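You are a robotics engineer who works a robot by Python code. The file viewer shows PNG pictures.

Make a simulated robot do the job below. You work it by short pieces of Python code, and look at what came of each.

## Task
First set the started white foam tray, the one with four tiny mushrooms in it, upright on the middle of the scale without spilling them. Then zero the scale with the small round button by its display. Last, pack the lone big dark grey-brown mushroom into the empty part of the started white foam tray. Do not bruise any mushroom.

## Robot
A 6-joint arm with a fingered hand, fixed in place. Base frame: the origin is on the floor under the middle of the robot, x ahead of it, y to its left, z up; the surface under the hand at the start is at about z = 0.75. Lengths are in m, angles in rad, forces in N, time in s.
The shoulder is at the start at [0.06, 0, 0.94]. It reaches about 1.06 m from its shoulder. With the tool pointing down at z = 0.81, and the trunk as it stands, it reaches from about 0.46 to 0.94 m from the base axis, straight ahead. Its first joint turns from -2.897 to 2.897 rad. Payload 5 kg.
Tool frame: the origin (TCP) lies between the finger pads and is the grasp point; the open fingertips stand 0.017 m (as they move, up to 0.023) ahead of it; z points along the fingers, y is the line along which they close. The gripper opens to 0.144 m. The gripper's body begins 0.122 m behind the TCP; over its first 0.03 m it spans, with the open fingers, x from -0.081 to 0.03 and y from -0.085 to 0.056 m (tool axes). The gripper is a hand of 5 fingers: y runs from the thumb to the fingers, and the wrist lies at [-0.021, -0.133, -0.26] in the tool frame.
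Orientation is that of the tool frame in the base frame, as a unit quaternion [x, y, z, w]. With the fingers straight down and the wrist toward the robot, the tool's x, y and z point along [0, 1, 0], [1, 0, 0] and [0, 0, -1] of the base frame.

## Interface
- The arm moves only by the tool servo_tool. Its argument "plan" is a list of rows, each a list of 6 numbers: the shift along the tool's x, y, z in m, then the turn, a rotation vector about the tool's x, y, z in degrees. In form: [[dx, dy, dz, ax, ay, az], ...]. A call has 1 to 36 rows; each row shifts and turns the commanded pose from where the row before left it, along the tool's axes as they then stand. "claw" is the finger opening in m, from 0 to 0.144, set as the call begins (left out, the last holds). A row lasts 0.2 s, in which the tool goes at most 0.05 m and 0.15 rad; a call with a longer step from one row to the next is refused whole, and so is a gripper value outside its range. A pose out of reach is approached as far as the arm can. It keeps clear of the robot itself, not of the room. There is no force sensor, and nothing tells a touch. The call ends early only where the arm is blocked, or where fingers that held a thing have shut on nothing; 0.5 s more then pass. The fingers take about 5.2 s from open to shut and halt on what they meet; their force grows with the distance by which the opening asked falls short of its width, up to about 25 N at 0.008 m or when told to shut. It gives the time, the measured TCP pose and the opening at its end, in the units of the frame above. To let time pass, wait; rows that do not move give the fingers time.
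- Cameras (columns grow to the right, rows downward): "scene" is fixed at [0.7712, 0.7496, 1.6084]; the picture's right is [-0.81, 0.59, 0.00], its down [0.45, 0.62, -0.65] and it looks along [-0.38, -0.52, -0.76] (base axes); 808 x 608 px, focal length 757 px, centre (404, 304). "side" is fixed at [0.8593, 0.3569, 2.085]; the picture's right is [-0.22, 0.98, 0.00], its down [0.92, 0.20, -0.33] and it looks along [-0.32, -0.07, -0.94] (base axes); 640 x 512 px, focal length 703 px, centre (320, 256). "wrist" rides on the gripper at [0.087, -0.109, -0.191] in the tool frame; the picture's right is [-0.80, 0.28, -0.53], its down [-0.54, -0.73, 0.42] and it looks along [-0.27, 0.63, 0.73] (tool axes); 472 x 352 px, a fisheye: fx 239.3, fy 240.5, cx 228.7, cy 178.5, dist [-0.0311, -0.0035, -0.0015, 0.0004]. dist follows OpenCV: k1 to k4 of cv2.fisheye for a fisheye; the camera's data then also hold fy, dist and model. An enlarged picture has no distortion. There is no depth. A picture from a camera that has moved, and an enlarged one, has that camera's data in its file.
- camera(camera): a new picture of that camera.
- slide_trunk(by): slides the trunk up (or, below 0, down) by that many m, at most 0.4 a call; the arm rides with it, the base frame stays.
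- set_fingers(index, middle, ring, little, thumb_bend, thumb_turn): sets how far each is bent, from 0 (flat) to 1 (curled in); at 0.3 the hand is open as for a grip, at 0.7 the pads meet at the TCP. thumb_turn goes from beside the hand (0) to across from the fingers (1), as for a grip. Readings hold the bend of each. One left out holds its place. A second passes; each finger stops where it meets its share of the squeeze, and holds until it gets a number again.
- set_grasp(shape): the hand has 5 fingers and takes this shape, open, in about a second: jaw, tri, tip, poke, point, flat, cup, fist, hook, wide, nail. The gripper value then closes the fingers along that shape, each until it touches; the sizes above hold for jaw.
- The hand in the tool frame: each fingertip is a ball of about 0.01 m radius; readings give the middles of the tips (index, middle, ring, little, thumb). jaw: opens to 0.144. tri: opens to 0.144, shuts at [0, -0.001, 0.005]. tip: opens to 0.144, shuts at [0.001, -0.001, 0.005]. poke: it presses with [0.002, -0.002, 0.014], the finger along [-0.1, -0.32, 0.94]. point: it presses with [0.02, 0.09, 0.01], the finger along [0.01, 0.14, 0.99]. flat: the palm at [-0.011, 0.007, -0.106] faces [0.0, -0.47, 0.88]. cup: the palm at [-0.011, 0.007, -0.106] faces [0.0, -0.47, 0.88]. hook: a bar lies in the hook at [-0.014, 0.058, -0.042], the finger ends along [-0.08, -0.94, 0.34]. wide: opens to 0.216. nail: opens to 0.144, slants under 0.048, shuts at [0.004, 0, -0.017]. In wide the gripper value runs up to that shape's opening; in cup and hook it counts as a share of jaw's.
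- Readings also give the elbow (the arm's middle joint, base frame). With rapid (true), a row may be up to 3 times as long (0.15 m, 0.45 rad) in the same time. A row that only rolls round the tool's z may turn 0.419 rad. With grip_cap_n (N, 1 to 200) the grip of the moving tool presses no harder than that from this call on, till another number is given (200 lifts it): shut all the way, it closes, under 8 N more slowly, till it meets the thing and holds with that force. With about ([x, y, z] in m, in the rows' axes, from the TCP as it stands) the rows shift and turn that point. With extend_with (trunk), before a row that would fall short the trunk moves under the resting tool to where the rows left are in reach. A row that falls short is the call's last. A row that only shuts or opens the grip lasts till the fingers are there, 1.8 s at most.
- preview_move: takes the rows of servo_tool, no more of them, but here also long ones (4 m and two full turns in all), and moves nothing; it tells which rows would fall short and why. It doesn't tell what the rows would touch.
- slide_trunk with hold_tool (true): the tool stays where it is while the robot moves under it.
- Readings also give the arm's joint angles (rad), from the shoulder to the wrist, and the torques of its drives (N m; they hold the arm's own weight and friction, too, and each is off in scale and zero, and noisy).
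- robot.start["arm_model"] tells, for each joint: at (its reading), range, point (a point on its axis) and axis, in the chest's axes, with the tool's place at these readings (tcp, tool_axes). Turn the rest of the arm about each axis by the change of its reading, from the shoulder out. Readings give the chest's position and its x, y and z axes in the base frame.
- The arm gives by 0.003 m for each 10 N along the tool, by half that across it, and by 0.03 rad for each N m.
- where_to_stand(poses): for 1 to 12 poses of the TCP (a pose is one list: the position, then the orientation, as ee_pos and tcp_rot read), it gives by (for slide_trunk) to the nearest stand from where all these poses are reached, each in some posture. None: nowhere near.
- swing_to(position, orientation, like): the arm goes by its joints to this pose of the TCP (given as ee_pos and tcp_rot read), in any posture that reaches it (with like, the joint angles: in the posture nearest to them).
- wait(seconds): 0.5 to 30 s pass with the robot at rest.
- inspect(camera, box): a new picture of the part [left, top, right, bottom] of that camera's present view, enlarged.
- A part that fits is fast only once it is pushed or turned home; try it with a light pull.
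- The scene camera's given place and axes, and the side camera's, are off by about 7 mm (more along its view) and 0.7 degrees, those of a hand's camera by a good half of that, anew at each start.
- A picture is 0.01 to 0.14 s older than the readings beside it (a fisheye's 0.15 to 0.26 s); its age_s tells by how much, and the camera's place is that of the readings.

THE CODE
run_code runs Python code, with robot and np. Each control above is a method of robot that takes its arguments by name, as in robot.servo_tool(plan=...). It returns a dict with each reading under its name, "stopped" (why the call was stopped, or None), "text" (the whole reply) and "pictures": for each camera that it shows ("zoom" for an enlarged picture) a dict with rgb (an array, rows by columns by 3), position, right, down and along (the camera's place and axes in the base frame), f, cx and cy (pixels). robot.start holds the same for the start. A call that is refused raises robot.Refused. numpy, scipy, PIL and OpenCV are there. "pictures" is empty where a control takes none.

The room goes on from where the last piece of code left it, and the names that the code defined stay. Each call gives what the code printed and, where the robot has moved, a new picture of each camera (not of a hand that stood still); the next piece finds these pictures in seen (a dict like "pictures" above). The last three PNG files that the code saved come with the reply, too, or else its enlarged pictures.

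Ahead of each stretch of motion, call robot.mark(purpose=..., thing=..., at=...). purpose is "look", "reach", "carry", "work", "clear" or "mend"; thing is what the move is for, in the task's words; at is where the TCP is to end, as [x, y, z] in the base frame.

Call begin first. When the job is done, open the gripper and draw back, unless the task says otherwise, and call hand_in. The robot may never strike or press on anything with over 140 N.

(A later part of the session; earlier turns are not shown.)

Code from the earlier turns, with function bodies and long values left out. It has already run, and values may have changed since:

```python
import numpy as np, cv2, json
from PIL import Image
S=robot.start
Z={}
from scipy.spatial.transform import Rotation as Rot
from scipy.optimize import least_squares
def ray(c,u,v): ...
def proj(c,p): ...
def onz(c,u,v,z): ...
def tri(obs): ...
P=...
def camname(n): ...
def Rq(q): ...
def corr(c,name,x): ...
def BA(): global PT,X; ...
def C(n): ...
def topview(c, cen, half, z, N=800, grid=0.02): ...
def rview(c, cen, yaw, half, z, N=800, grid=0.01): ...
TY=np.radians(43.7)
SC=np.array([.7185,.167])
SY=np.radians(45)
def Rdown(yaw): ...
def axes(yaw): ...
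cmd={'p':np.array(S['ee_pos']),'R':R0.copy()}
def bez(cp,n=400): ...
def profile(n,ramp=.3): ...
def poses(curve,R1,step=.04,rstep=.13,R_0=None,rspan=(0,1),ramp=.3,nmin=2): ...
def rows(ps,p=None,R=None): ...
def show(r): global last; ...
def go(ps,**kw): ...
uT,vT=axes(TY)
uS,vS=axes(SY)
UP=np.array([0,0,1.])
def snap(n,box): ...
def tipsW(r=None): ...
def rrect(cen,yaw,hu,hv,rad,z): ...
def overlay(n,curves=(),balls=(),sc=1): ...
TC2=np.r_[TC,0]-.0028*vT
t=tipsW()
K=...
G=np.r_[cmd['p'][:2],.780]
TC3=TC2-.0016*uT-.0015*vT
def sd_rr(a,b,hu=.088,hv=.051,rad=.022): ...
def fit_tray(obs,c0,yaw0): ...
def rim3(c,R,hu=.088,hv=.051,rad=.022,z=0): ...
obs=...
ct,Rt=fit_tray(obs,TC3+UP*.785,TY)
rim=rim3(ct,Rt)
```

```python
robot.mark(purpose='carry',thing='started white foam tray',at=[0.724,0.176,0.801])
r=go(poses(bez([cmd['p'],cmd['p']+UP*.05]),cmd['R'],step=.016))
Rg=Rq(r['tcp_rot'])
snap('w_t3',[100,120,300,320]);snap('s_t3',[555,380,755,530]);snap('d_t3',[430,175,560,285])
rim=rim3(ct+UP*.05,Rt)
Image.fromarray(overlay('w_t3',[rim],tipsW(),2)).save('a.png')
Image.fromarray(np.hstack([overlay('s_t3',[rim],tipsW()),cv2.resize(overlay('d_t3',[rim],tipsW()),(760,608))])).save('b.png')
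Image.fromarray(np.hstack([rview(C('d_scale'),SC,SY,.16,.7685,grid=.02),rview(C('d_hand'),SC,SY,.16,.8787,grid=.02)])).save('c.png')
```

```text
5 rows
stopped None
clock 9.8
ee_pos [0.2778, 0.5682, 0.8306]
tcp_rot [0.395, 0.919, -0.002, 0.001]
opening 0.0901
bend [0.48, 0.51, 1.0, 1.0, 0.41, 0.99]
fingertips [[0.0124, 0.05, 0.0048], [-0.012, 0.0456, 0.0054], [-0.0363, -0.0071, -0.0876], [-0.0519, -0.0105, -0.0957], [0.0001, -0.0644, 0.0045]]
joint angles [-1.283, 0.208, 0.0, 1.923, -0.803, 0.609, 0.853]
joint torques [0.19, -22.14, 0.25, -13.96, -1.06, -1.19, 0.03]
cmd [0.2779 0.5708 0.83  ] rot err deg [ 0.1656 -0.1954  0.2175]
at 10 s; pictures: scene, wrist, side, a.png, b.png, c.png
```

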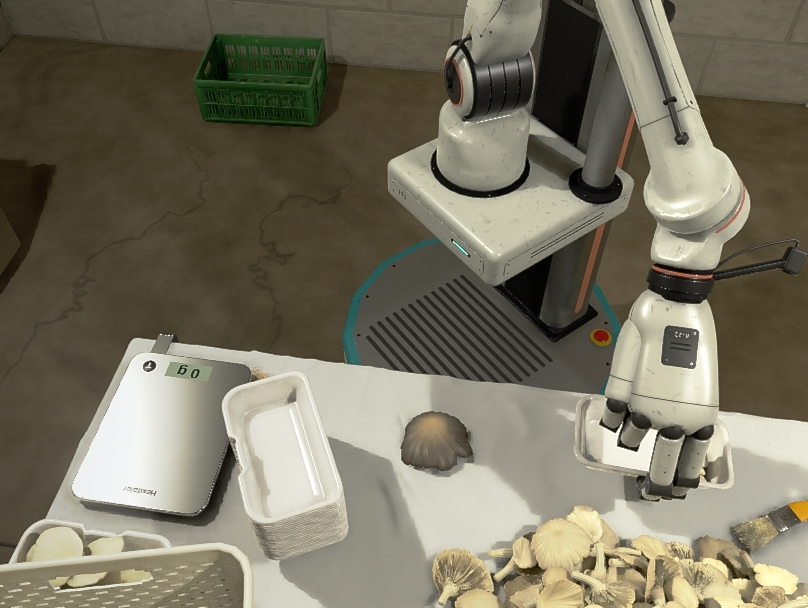

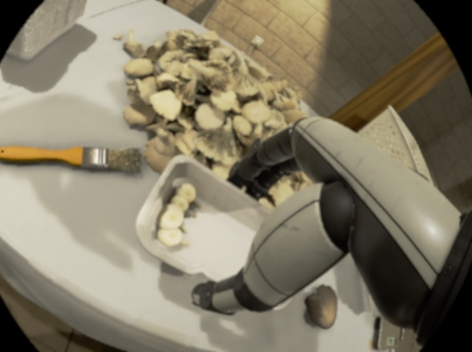

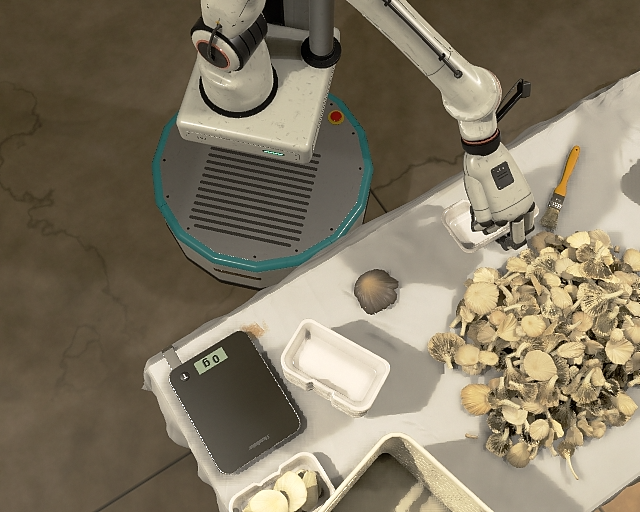

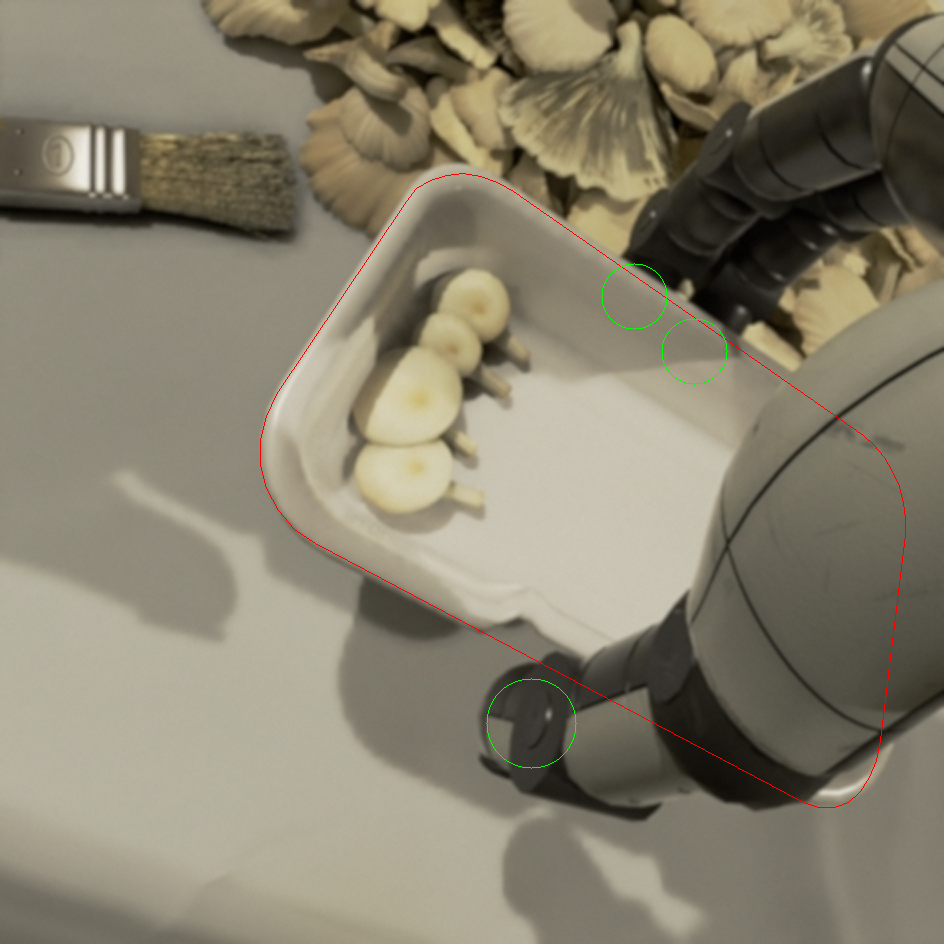

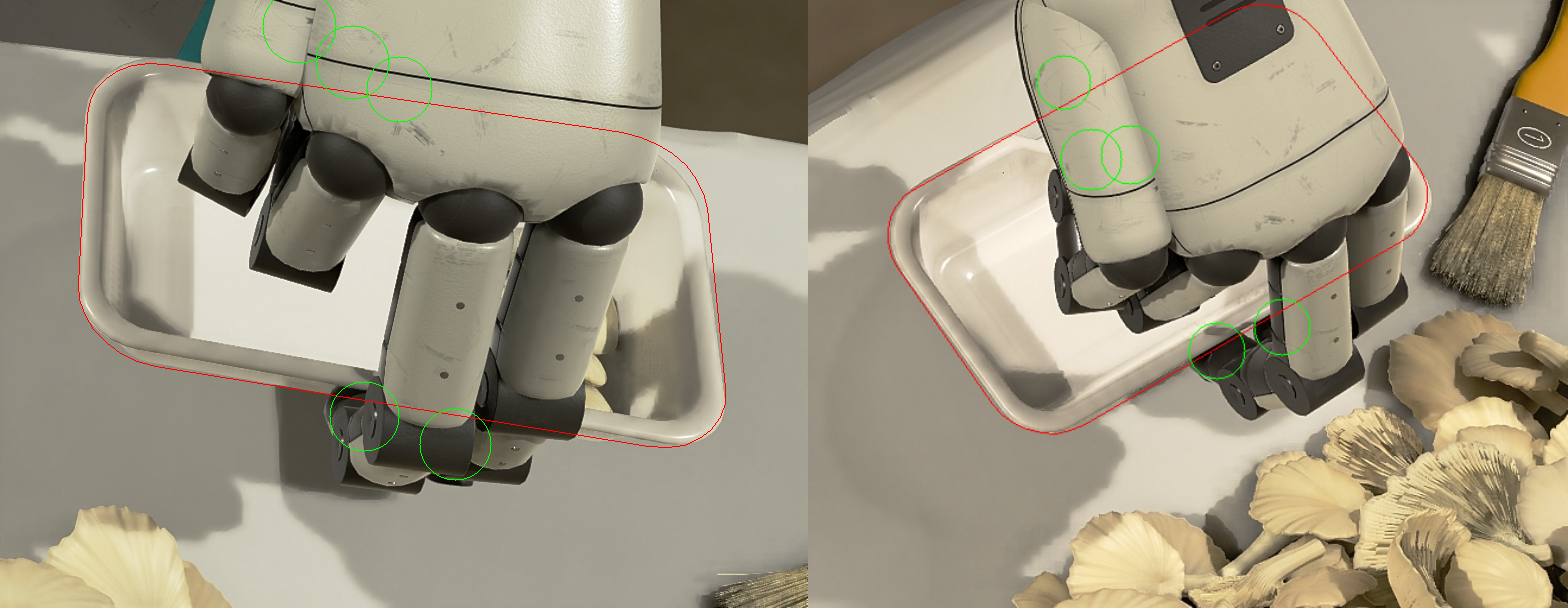

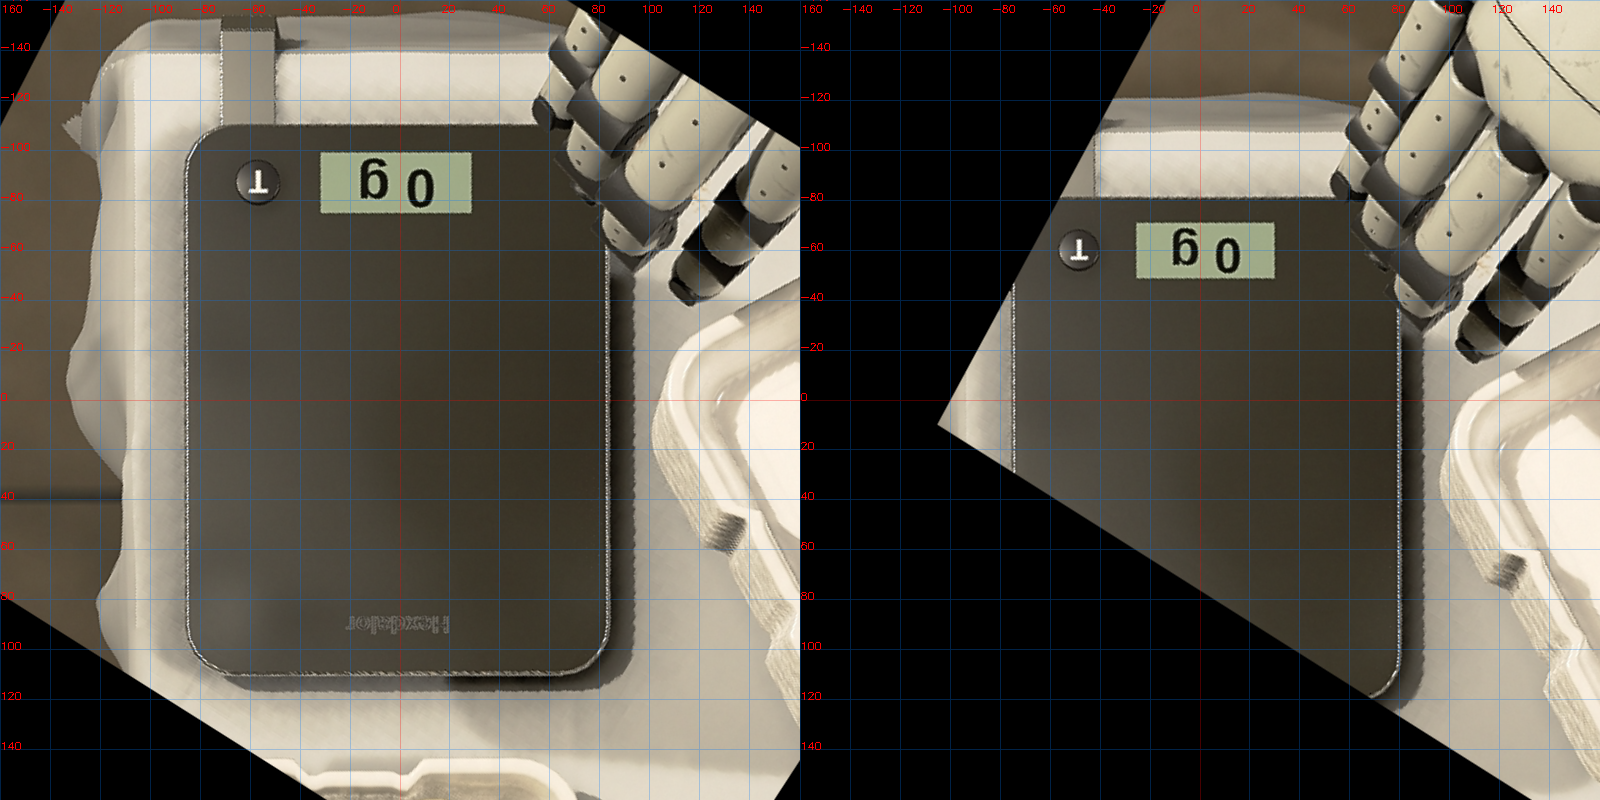

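```python
rr=robot.inspect(camera='wrist',box=[100,120,300,320]);print({k:v for k,v in rr.items() if k not in('pictures',)})
for n in('w_t1','w_t2','w_t3'):print(n,Z[n]['position'],Z[n]['along'])
print(np.array(last['ee_pos'])+Rq(last['tcp_rot'])@[0.087,-0.109,-0.191])
snap('s_t3a',[565,385,665,485]);snap('s_t3b',[660,410,760,510]);snap('d_t3a',[435,190,505,260])
for n,f in(('s_t3a','a'),('s_t3b','b'),('d_t3a','c')):Image.fromarray(overlay(n,[rim])).save(f+'.png')
```

```text
{'stopped': None, 'text': '1.84 times; it has an f, cx and cy of its own', '1.84 times; it has an f, cx and cy of its own': ''}
w_t1 [0.137  0.5567 1.0194] [ 0.6392  0.2351 -0.7322]
w_t2 [0.1375 0.5569 0.9716] [ 0.6372  0.2347 -0.7341]
w_t3 [0.138  0.5564 1.0233] [ 0.6396  0.2354 -0.7318]
[0.1388 0.5572 1.0216]
at 10 s; pictures: a.png, b.png, c.png
```

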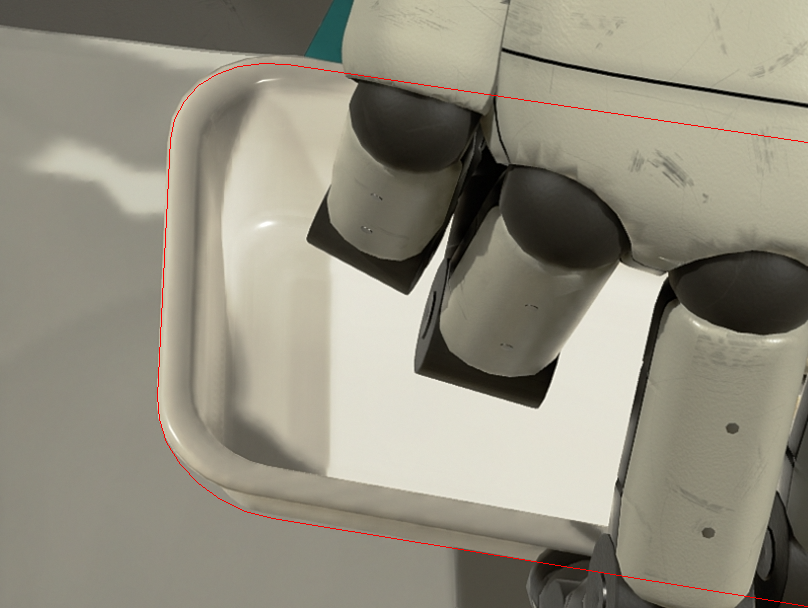

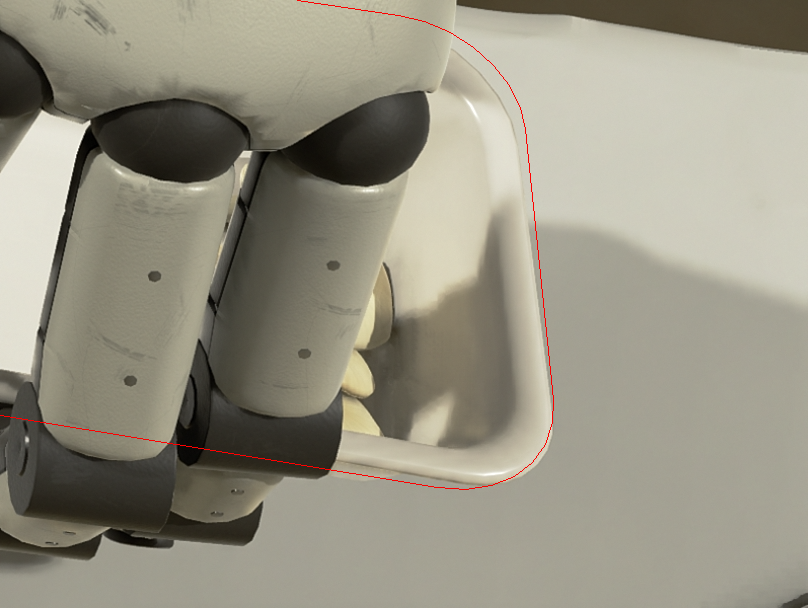

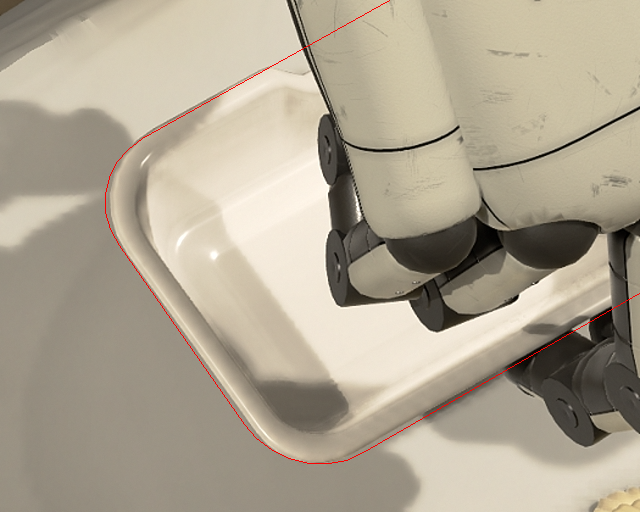

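```python
obs={'w_t3':np.array([(460,163),(422,174),(340,298),(280,389),(261,440),(285,517),(380,579),(470,624),(510,183),(600,241),(790,368),(840,797),(880,776)])/2,
's_t3a':[(280,56),(335,62),(205,76),(168,140),(162,280),(158,400),(185,458),(260,494),(400,518),(540,541)],
's_t3b':[(470,62),(512,125),(530,250),(552,410),(535,464),(480,481),(360,464)],
'd_t3a':[(270,68),(200,104),(135,142),(107,200),(150,290),(230,405),(275,452),(320,460),(400,423),(500,366)]}
ct,Rt=fit_tray(obs,ct+UP*.05,TY)
print('baseline (on table):')
obs0={'w_t1':np.array([(385,166),(345,184),(270,297),(210,390),(194,450),(225,520),(320,574),(400,615),(440,184),(560,265),(700,358)])/2,
's_tray':[(190,127),(300,143),(135,143),(113,195),(109,290),(106,370),(130,410),(200,430),(400,462),(600,495),(670,506),(710,495),(723,460),(713,340),(703,255),(665,210),(600,190)],
'd_tray':[(180,204),(125,236),(107,278),(140,336),(190,414),(228,437),(300,402),(450,314),(525,266),(536,240),(490,168),(440,106),(395,90),(330,119)]}
c0_,R0_=fit_tray(obs0,TC3+UP*.783,TY)
print([Rt.T@(t-ct) for t in tipsW()])
```

```text
centre [0.2789 0.5614 0.8379] rot about v,u,z deg [-0.9586 -4.1689 -1.0753] res [ 2.   2.5  0.9  0.6  0.3 -0.2  0.2 -0.2 -1.  -0.4  0.5 -2.4  0.   1.
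  1.8 -0.6  0.2  0.   0.3  1.4 -0.2 -0.6 -1.1 -0.3 -0.8 -0.4  0.3  1.3
 -0.  -0.5 -0.2  0.3 -0.3 -1.   0.7  1.3  2.2  1.4 -0.3 -0.5]
baseline (on table):
centre [0.2821 0.5647 0.7827] rot about v,u,z deg [ 0.603  -0.3291 -0.5692] res [ 1.7  1.1  0.4  0.1 -0.5 -0.1  0.4  0.4  0.2 -0.4 -0.8  0.8  1.  -0.3
  0.4  0.   0.8  1.6 -0.4 -0.7 -0.6 -0.   1.2 -0.1 -0.4 -0.6 -0.4  0.5
 -0.  -0.3 -1.9 -1.5  0.1  1.9  0.  -0.2 -0.2  1.3  0.3 -1.  -1.4 -0.1]
[array([ 0.0526,  0.0191, -0.0158]), array([ 0.0485, -0.0054, -0.0164]), array([ 0.0033, -0.0317,  0.0799]), array([ 0.0008, -0.0474,  0.0881]), array([-0.0613,  0.005 , -0.0071])]
at 10 s; pictures: none, as the robot has not moved
```

```python
pg=np.array(last['ee_pos']);Rg=Rq(last['tcp_rot'])
c_in=Rg.T@(ct-pg);R_in=Rg.T@Rt
BS=np.array([vS,uS,UP]).T
Rpl=BS@R_in.T
cgoal=np.r_[SC,.803]-.003*uS+.006*vS
PL=cgoal-Rpl@c_in
print(PL,c_in)
stk=np.array([onz(C('d_hand'),a,b,.879) for a,b in[(335,226),(318,240),(272,325),(280,357),(462,462),(492,455),(551,352),(540,332),(355,230)]]);print(stk)
def clear_stack(pts):
    poly=stk[:,:2].astype('f4')*1000;m=9
    for p in pts:
        d=max(0,-cv2.pointPolygonTest(poly,(float(p[0]*1000),float(p[1]*1000)),True)/1000);m=min(m,np.hypot(d,max(0,p[2]-.881)))
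    return m
p0=cmd['p'];Hh=PL+UP*.018
d=(Hh-p0)*[1,1,0];dn=d/np.linalg.norm(d);top=.958
A=np.r_[(Hh-.07*dn)[:2],top]
curve=np.vstack([bez([p0,np.r_[p0[:2]+.03*dn[:2],top-.03],A-.3*dn,A]),bez([A,np.r_[Hh[:2],top],np.r_[Hh[:2],.895]])[1:],bez([np.r_[Hh[:2],.895],Hh])[1:]])
def poses_v(curve,R1,vfun,acc=.008,R_0=None,rspan=(0,1)):
    # speed-limited timing (per-row units) along a curve
    R_0=cmd['R'] if R_0 is None else R_0
    ds=np.linalg.norm(np.diff(curve,axis=0),axis=1);L=np.r_[0,np.cumsum(ds)]
    v=np.array([vfun(p,l,L[-1]) for p,l in zip(curve,L)],float);v[0]=v[-1]=1e-3
    for i in range(1,len(v)):v[i]=min(v[i],np.sqrt(v[i-1]**2+2*acc*ds[i-1]))
    for i in range(len(v)-2,-1,-1):v[i]=min(v[i],np.sqrt(v[i+1]**2+2*acc*ds[i]))
    T=np.r_[0,np.cumsum(ds/(.5*(v[1:]+v[:-1])))];n=int(np.ceil(T[-1]));rv=Rot.from_matrix(R_0.T@R1).as_rotvec();out=[]
    for k in range(1,n+1):
        l=np.interp(k/n*T[-1],T,L);b=np.clip((k/n-rspan[0])/(rspan[1]-rspan[0]),0,1);b=.5*b+.5*b*b*(3-2*b)
        out.append((np.array([np.interp(l,L,curve[:,i]) for i in range(3)]),R_0@Rot.from_rotvec(rv*b).as_matrix()))
    return out
ps2=poses_v(curve,Rpl,lambda p,l,Lt:.04 if Lt-l>.2 else .022,rspan=(0,.5))
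print(len(ps2))
for p,R in ps2:
    c=p+R@c_in;Rr=R@R_in
    pts=rim3(c,Rr)+rim3(c,Rr,.076,.039,.012,-.036)+[c+Rr@[a,.088,0] for a in np.linspace(-.03,.03,7)]
    print(p,round(clear_stack(pts),3))
print(robot.preview_move(plan=rows(ps2+[(PL,Rpl)]))['text'])
```

```text
[0.723  0.1756 0.7956] [-0.0057 -0.0039 -0.0072]
[[0.5658 0.2694 0.879 ]
 [0.5779 0.2603 0.879 ]
 [0.6418 0.2436 0.879 ]
 [0.6616 0.254  0.879 ]
 [0.7025 0.3869 0.879 ]
 [0.6937 0.4052 0.879 ]
 [0.6185 0.4302 0.879 ]
 [0.6068 0.4205 0.879 ]
 [0.5655 0.2834 0.879 ]]
28
[0.279  0.5698 0.8345] 0.262
[0.2827 0.5665 0.8456] 0.258
[0.2909 0.5592 0.8618] 0.247
[0.3054 0.5463 0.8805] 0.229
[0.3273 0.5269 0.8989] 0.204
[0.3538 0.5033 0.914 ] 0.175
[0.3815 0.4788 0.9253] 0.146
[0.4096 0.4538 0.9338] 0.116
[0.4381 0.4285 0.9404] 0.085
[0.4667 0.4031 0.9455] 0.057
[0.4955 0.3776 0.9494] 0.041
[0.5243 0.352  0.9524] 0.043
[0.5531 0.3264 0.9546] 0.045
[0.582  0.3008 0.9562] 0.047
[0.6108 0.2752 0.9572] 0.048
[0.6371 0.2518 0.9578] 0.048
[0.6578 0.2335 0.958 ] 0.048
[0.6741 0.219  0.9579] 0.048
[0.6898 0.205  0.9554] 0.046
[0.7046 0.192  0.9476] 0.039
[0.7159 0.1819 0.933 ] 0.032
[0.7217 0.1767 0.9134] 0.03
[0.723  0.1756 0.8922] 0.025
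[0.723  0.1756 0.871 ] 0.017
[0.723  0.1756 0.8497] 0.017
[0.723  0.1756 0.8304] 0.017
[0.723  0.1756 0.8183] 0.017
[0.723  0.1756 0.8136] 0.017
every row is in reach
fingertips at the last pose, as now bent (base frame): [[0.749, 0.217, 0.787], [0.763, 0.197, 0.788], [0.749, 0.147, 0.884], [0.76, 0.135, 0.892], [0.678, 0.127, 0.797]]
at 10 s; pictures: scene, wrist, side
```

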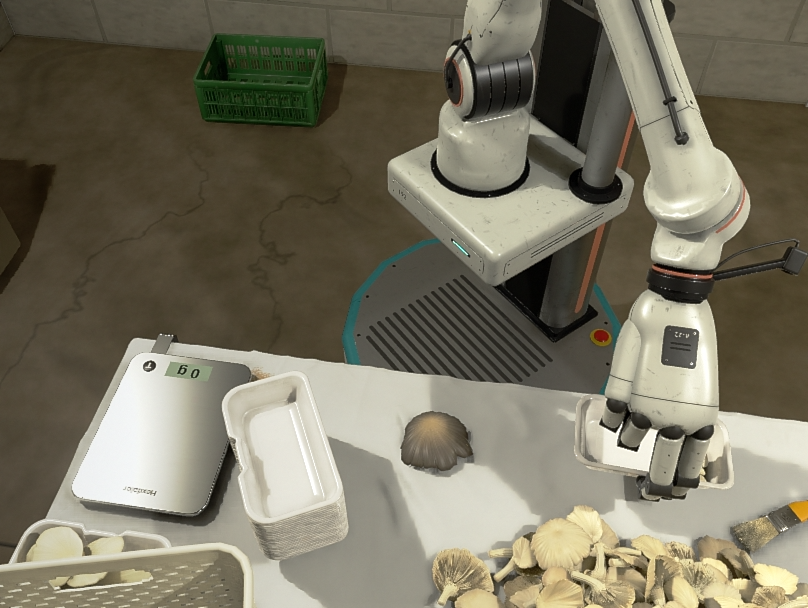

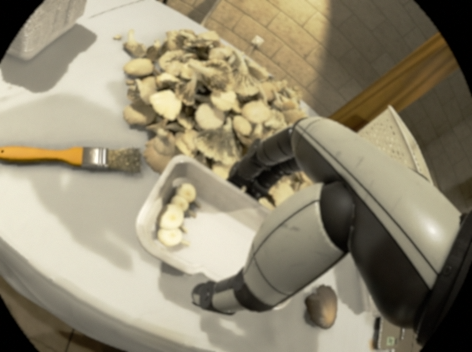

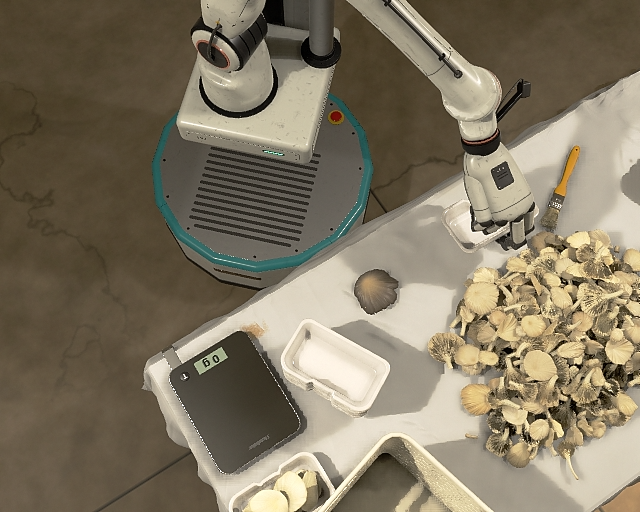

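```python
Z['s0']=dict(S['pictures']['scene']);Z['d0']=dict(S['pictures']['side'])
bk=tri([(C('s0'),243,552),(C('d0'),395,434)]);print('basket corner',bk)
assert np.linalg.norm(bk[0][:2]-PL[:2])>.17
cmd['p']=cmd['p']+[-.0002,-.0022,.0003];cmd['R']=cmd['R']@Rot.from_rotvec(np.radians([.17,-.27,.13])).as_matrix()
ps2[0]=(ps2[0][0]+[0,-.0018,0],ps2[0][1]);ps2[1]=(ps2[1][0]+[0,-.001,0],ps2[1][1])
robot.mark(purpose='carry',thing='started white foam tray',at=PL.tolist())
r=go(ps2)
def held(): 
    R=Rq(last['tcp_rot']);return np.array(last['ee_pos'])+R@c_in,R@R_in
rim=rim3(*held());sc=rrect(np.r_[SC,0]-.001*uS,SY,.085,.11,.02,.7685)
snap('w_t4',[100,120,320,340]);snap('s_t4',[40,330,280,530]);snap('d_t4',[150,320,330,480])
Image.fromarray(overlay('w_t4',[rim,sc],tipsW(),2)).save('a.png')
Image.fromarray(np.hstack([overlay('s_t4',[rim,sc],tipsW()),cv2.resize(overlay('d_t4',[rim,sc],tipsW()),(760,608))])).save('b.png')
```

```text
basket corner (array([0.7314, 0.4529, 0.9528]), [0.0023, 0.0023])
28 rows
stopped None
clock 16.4
ee_pos [0.7247, 0.1779, 0.8112]
tcp_rot [0.376, 0.926, -0.031, -0.02]
opening 0.0901
bend [0.48, 0.51, 1.0, 1.0, 0.41, 0.99]
fingertips [[0.0124, 0.05, 0.0048], [-0.012, 0.0456, 0.0054], [-0.0363, -0.0071, -0.0876], [-0.0519, -0.0105, -0.0957], [0.0001, -0.0644, 0.0045]]
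joint angles [-0.127, 0.552, 0.0, 1.459, 0.311, 0.869, -1.227]
joint torques [0.43, -31.05, 0.26, -13.69, 1.19, -0.48, 0.06]
cmd [0.723  0.1756 0.8136] rot err deg [-0.1754  0.0054  0.0644]
at 16 s; pictures: scene, wrist, side, a.png, b.png
```

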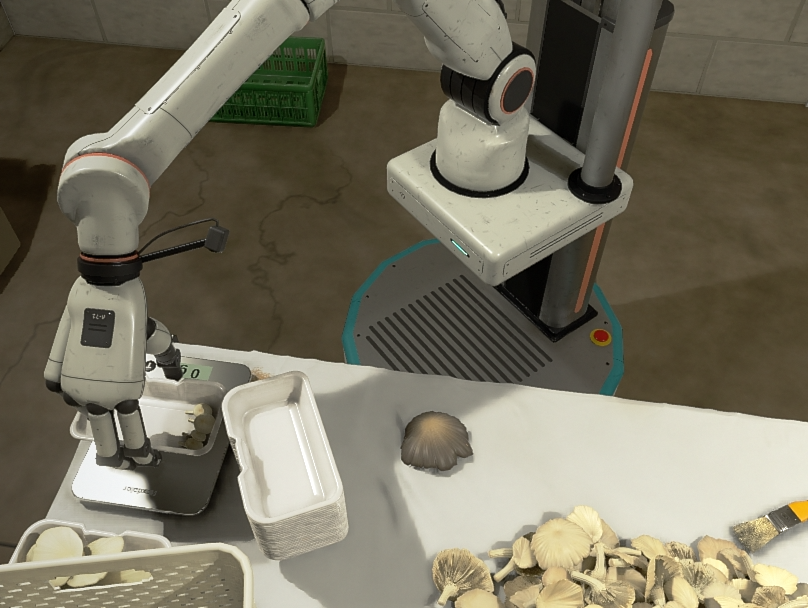

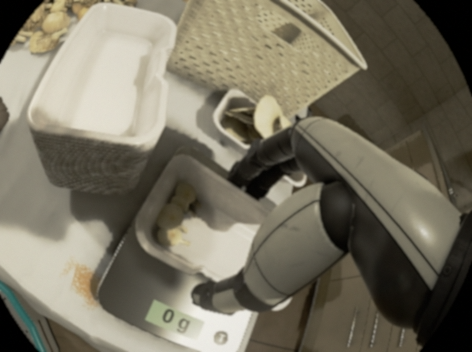

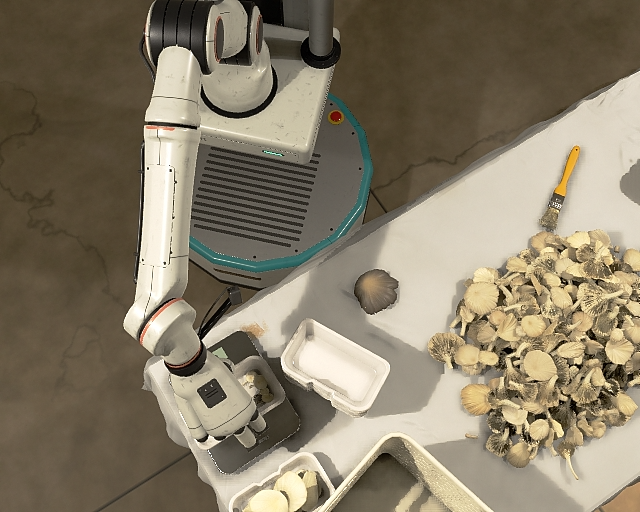

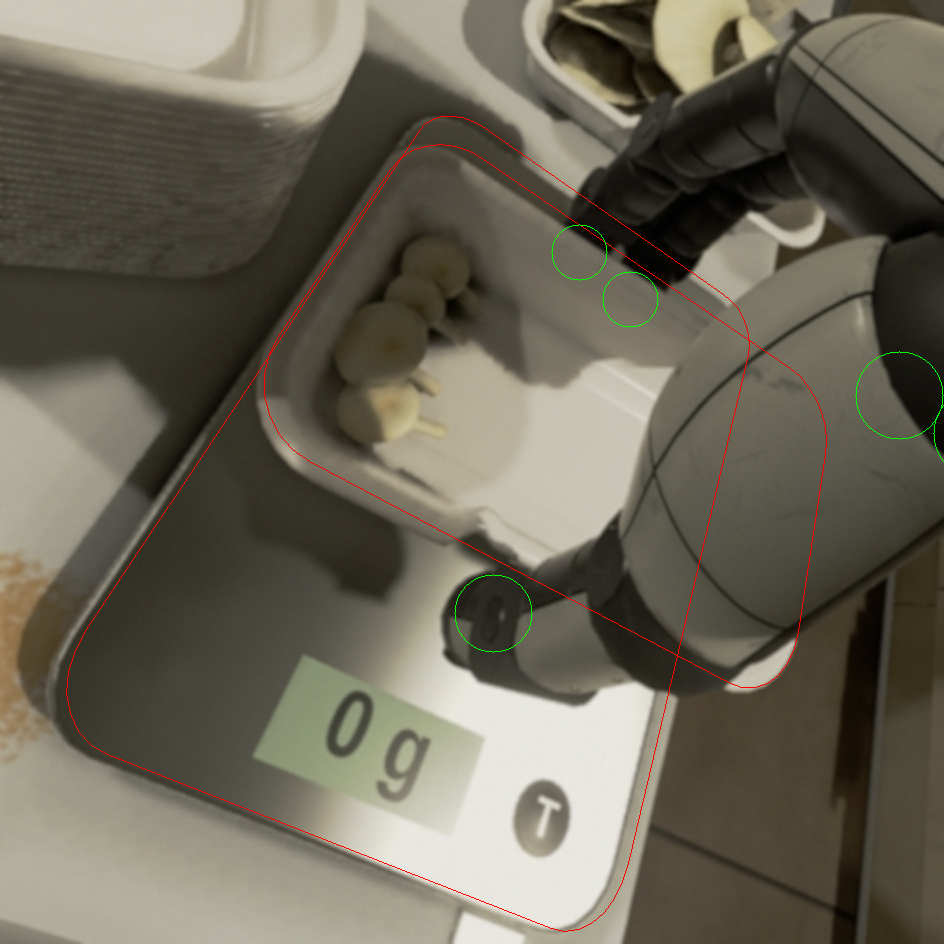

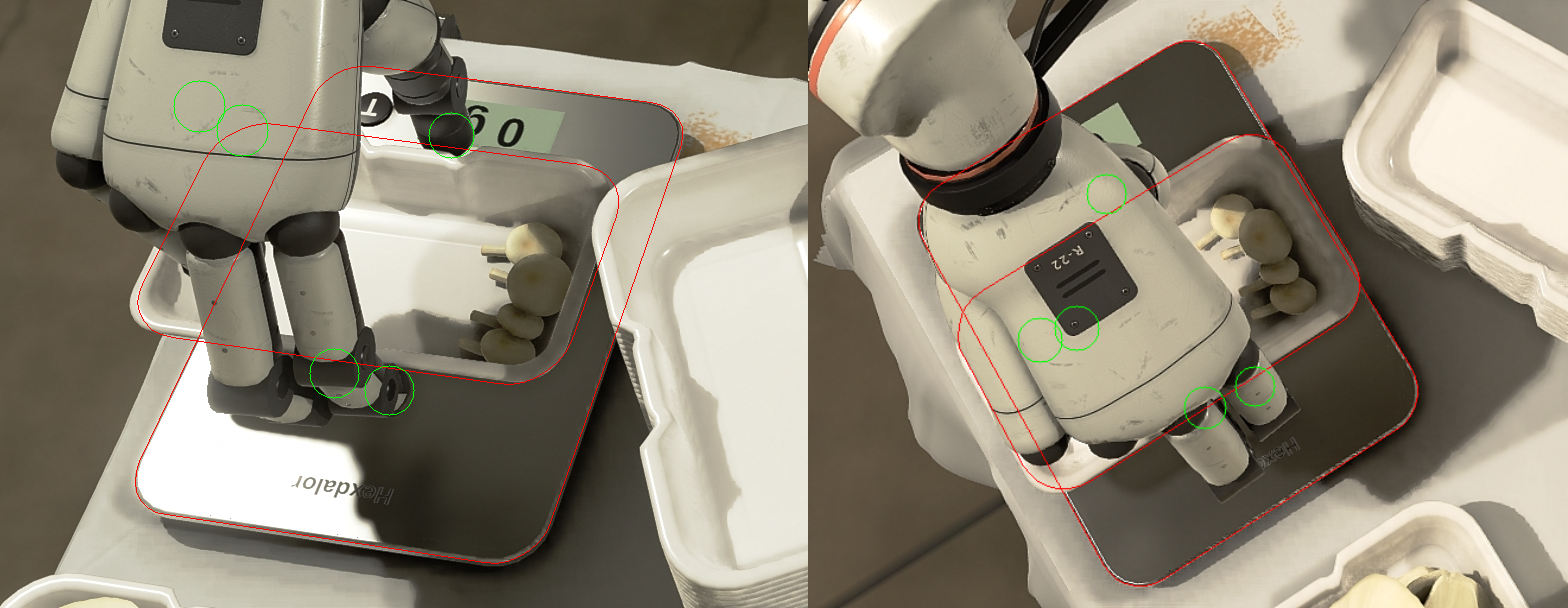

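```python
P['disp1'].append(('w_t4',225,419.5));P['disp2'].append(('w_t4',126.5,378.5));P['disp3'].append(('w_t4',151.5,327.5));P['disp4'].append(('w_t4',242.5,369.5));P['button'].append(('w_t4',271,408.5))
BA()
tgt=cmd['p']+[-.001,-.001,-.0145]
r=go(poses(bez([cmd['p'],tgt]),cmd['R'],step=.005))
rim=rim3(*held())
snap('w_t5',[100,130,320,350]);snap('s_t5',[40,330,280,530])
Image.fromarray(overlay('w_t5',[rim,sc],tipsW(),2)).save('a.png')
Image.fromarray(overlay('s_t5',[rim,sc],tipsW())).save('b.png')
```

```text
[[-0.004  -0.0038 -0.0051  0.0033 -0.0036 -0.0033]
 [-0.003   0.0075 -0.0117 -0.0041  0.003   0.0019]
 [ 0.0014  0.009   0.0007  0.0124  0.0052 -0.0005]] 34.73447707594434
button [0.694  0.0668 0.7709] [0.0004, 0.0003, 0.0005]
disp1 [0.6676 0.0758 0.7693] [0.0007, 0.0007, 0.0001]
disp2 [0.6257 0.1185 0.7695] [0.0, 0.0005, 0.0002, 0.0004]
disp3 [0.6426 0.1353 0.7692] [0.001, 0.001, 0.0006, 0.0004]
disp4 [0.6847 0.0927 0.7692] [0.0002, 0.0001, 0.0002]
notchM [0.4425 0.4142 0.7623] [0.0004, 0.0004, 0.0002, 0.0003]
tipM [0.4212 0.4209 0.7537] [0.0002, 0.0004, 0.0002]
crackM [0.4847 0.4001 0.7614] [0.0002, 0.0005, 0.0004]
stem1 [0.2486 0.5757 0.7574] [0.0003, 0.0002, 0.0001]
stem4 [0.2732 0.6055 0.7553] [0.0004, 0.0006, 0.0009]
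cap2 [0.2384 0.6035 0.7644] [0.0006, 0.0006, 0.0001]
tn1 [0.2645 0.5109 0.787 ] [0.0001, 0.0001]
tn2 [0.2279 0.5481 0.7846] [0.0005, 0.0005, 0.0001]
sn1 [0.6733 0.2947 0.8794] [0.0002, 0.0008, 0.001]
sn2 [0.6883 0.3435 0.8792] [0.0007, 0.0023, 0.0017]
apex [0.442  0.3583 0.7694] [0.0, 0.0]
s_hand [264.5761 535.1428] 266 530
s_hand [672.2169 292.3743] 670 289
d_hand [258.3573 288.9136] 257 289
w_scale [283.3487 113.9894] 283 116
w_scale [337.9157 152.0841] 336 152
w_scale [397.0814 176.5942] 398 177
w_t1 [331.8178  88.1943] 333 89
w_t1 [367.3677 114.2281] 368 114
d_t1 [351.9657 368.2193] 348.6 364.6
s_t1 [381.6078 451.7834] 378 442
4 rows
stopped None
clock 17.7
ee_pos [0.7237, 0.1751, 0.7958]
tcp_rot [0.376, 0.926, -0.031, -0.021]
opening 0.0901
bend [0.48, 0.51, 1.0, 1.0, 0.41, 0.99]
fingertips [[0.0124, 0.05, 0.0048], [-0.012, 0.0456, 0.0054], [-0.0363, -0.0071, -0.0876], [-0.0519, -0.0105, -0.0957], [0.0001, -0.0644, 0.0045]]
joint angles [-0.126, 0.564, 0.0, 1.478, 0.337, 0.84, -1.243]
joint torques [0.16, -30.96, 0.19, -13.48, 1.22, -0.39, 0.06]
cmd [0.722  0.1746 0.7991] rot err deg [-0.1324  0.1115  0.0607]
at 18 s; pictures: scene, wrist, side, a.png, b.png
```

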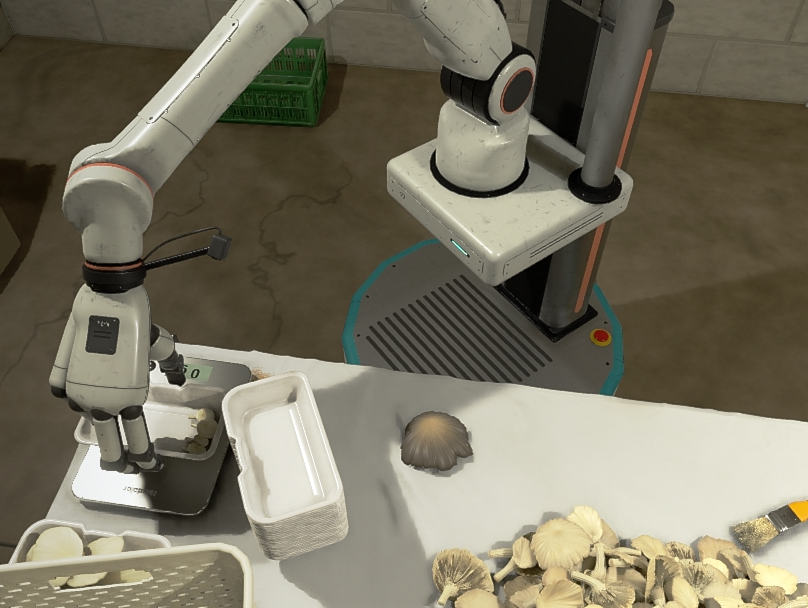

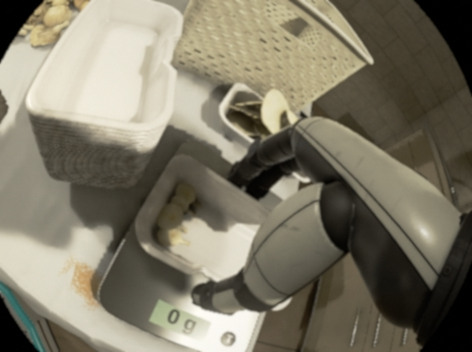

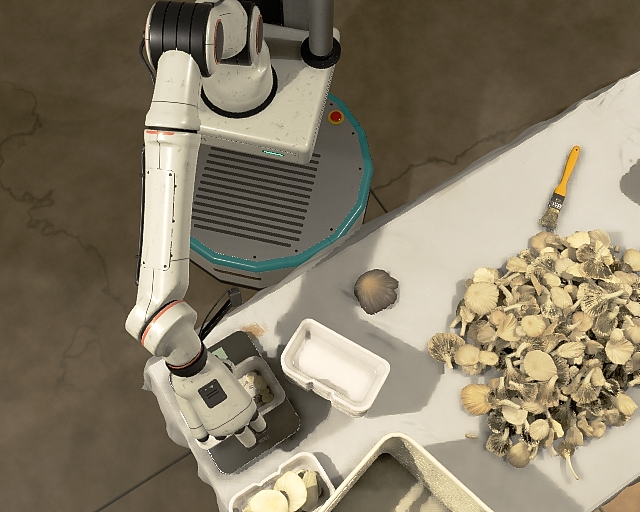

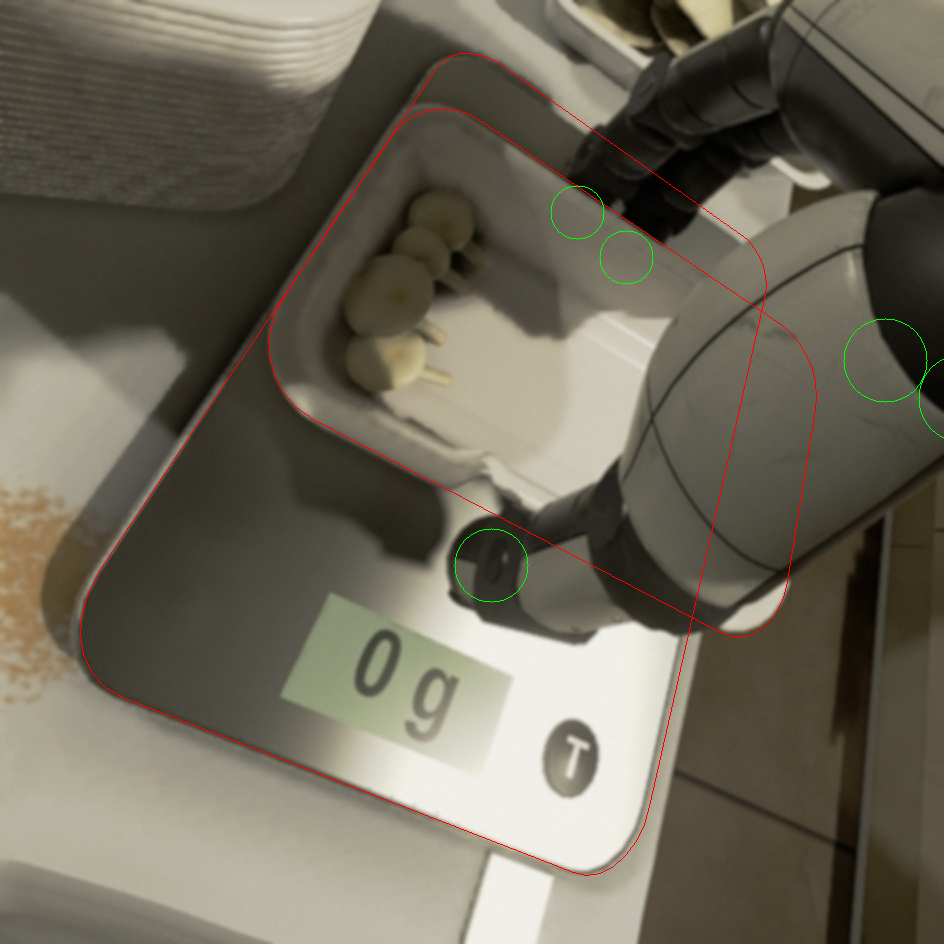

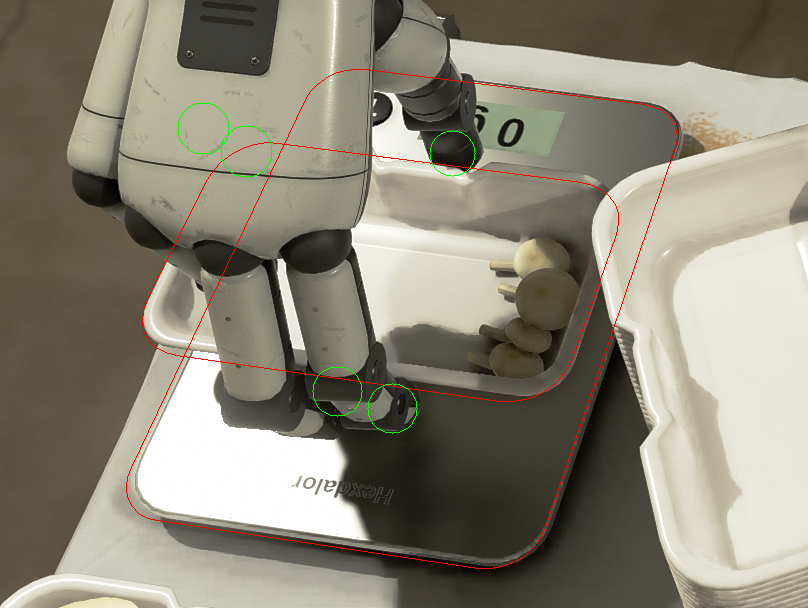

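```python
r=go(poses(bez([cmd['p'],cmd['p']-UP*.0025]),cmd['R'],step=.002))
rim=rim3(*held())
snap('w_t6',[100,130,320,350]);snap('s_t6',[40,330,280,530])
Image.fromarray(overlay('w_t6',[rim,sc],tipsW(),2)).save('a.png')
Image.fromarray(overlay('s_t6',[rim,sc],tipsW())).save('b.png')
```

```text
2 rows
stopped None
clock 18.5
ee_pos [0.7234, 0.176, 0.7934]
tcp_rot [0.376, 0.926, -0.031, -0.021]
opening 0.09
bend [0.48, 0.51, 1.0, 1.0, 0.41, 0.99]
fingertips [[0.0124, 0.05, 0.0048], [-0.012, 0.0456, 0.0054], [-0.0363, -0.0071, -0.0876], [-0.0519, -0.0105, -0.0957], [0.0001, -0.0644, 0.0045]]
joint angles [-0.126, 0.564, 0.0, 1.484, 0.342, 0.833, -1.246]
joint torques [0.39, -31.11, 0.22, -13.64, 1.24, -0.42, -0.01]
cmd [0.722  0.1746 0.7966] rot err deg [-0.1324  0.1115  0.0607]
at 19 s; pictures: scene, wrist, side, a.png, b.png
```

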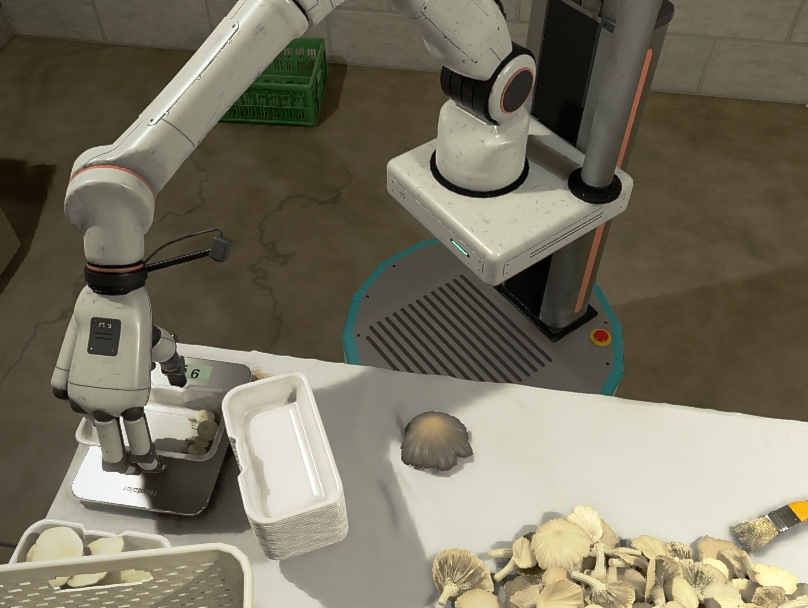

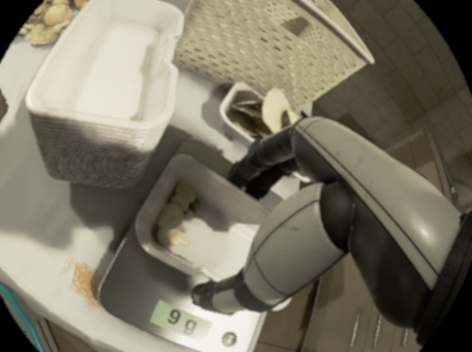

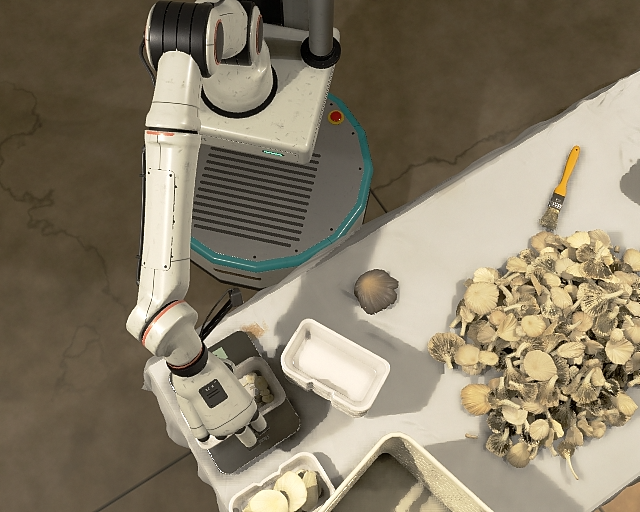

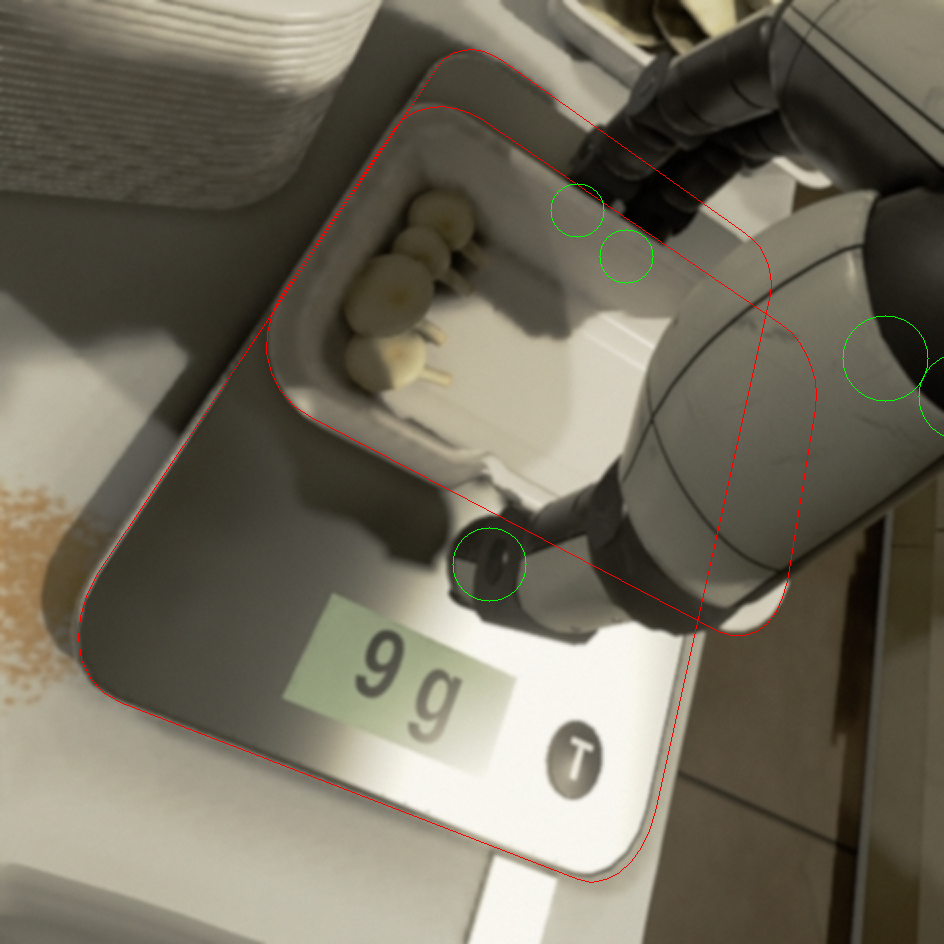

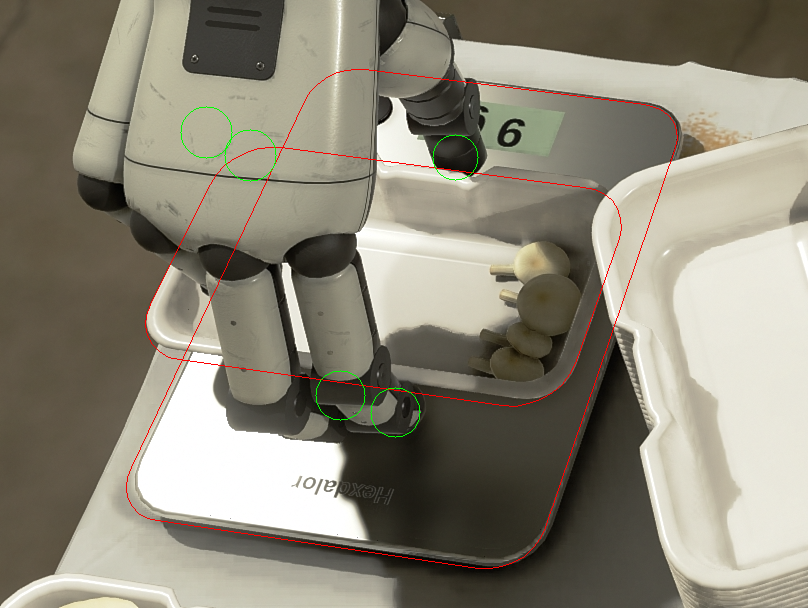

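```python
def seg(n):
    im=Z[n]['rgb'].astype(float);im=cv2.GaussianBlur(im,(0,0),.8)
    return im
Z['s_m2']=robot.inspect(camera='scene',box=[370,390,504,491])['pictures']['zoom']
Z['d_m2']=robot.inspect(camera='side',box=[323,248,430,334])['pictures']['zoom']
MC=np.array([.455,.381])
ims=[rview(C(n),MC,SY,.06,.76,N=600) for n in('s_m2','d_m2','w_mush','w_m1','w_m2','s_mush')]
Image.fromarray(np.vstack([np.hstack(ims[:3]),np.hstack(ims[3:])])).save('a.png')
def gam(im): return (255*(im/255.)**.6).astype('u1')
Image.fromarray(gam(overlay('s_m2',sc=2))).save('b.png');Image.fromarray(gam(overlay('d_m2',sc=2))).save('c.png')
```

```text
at 19 s; pictures: a.png, b.png, c.png
```

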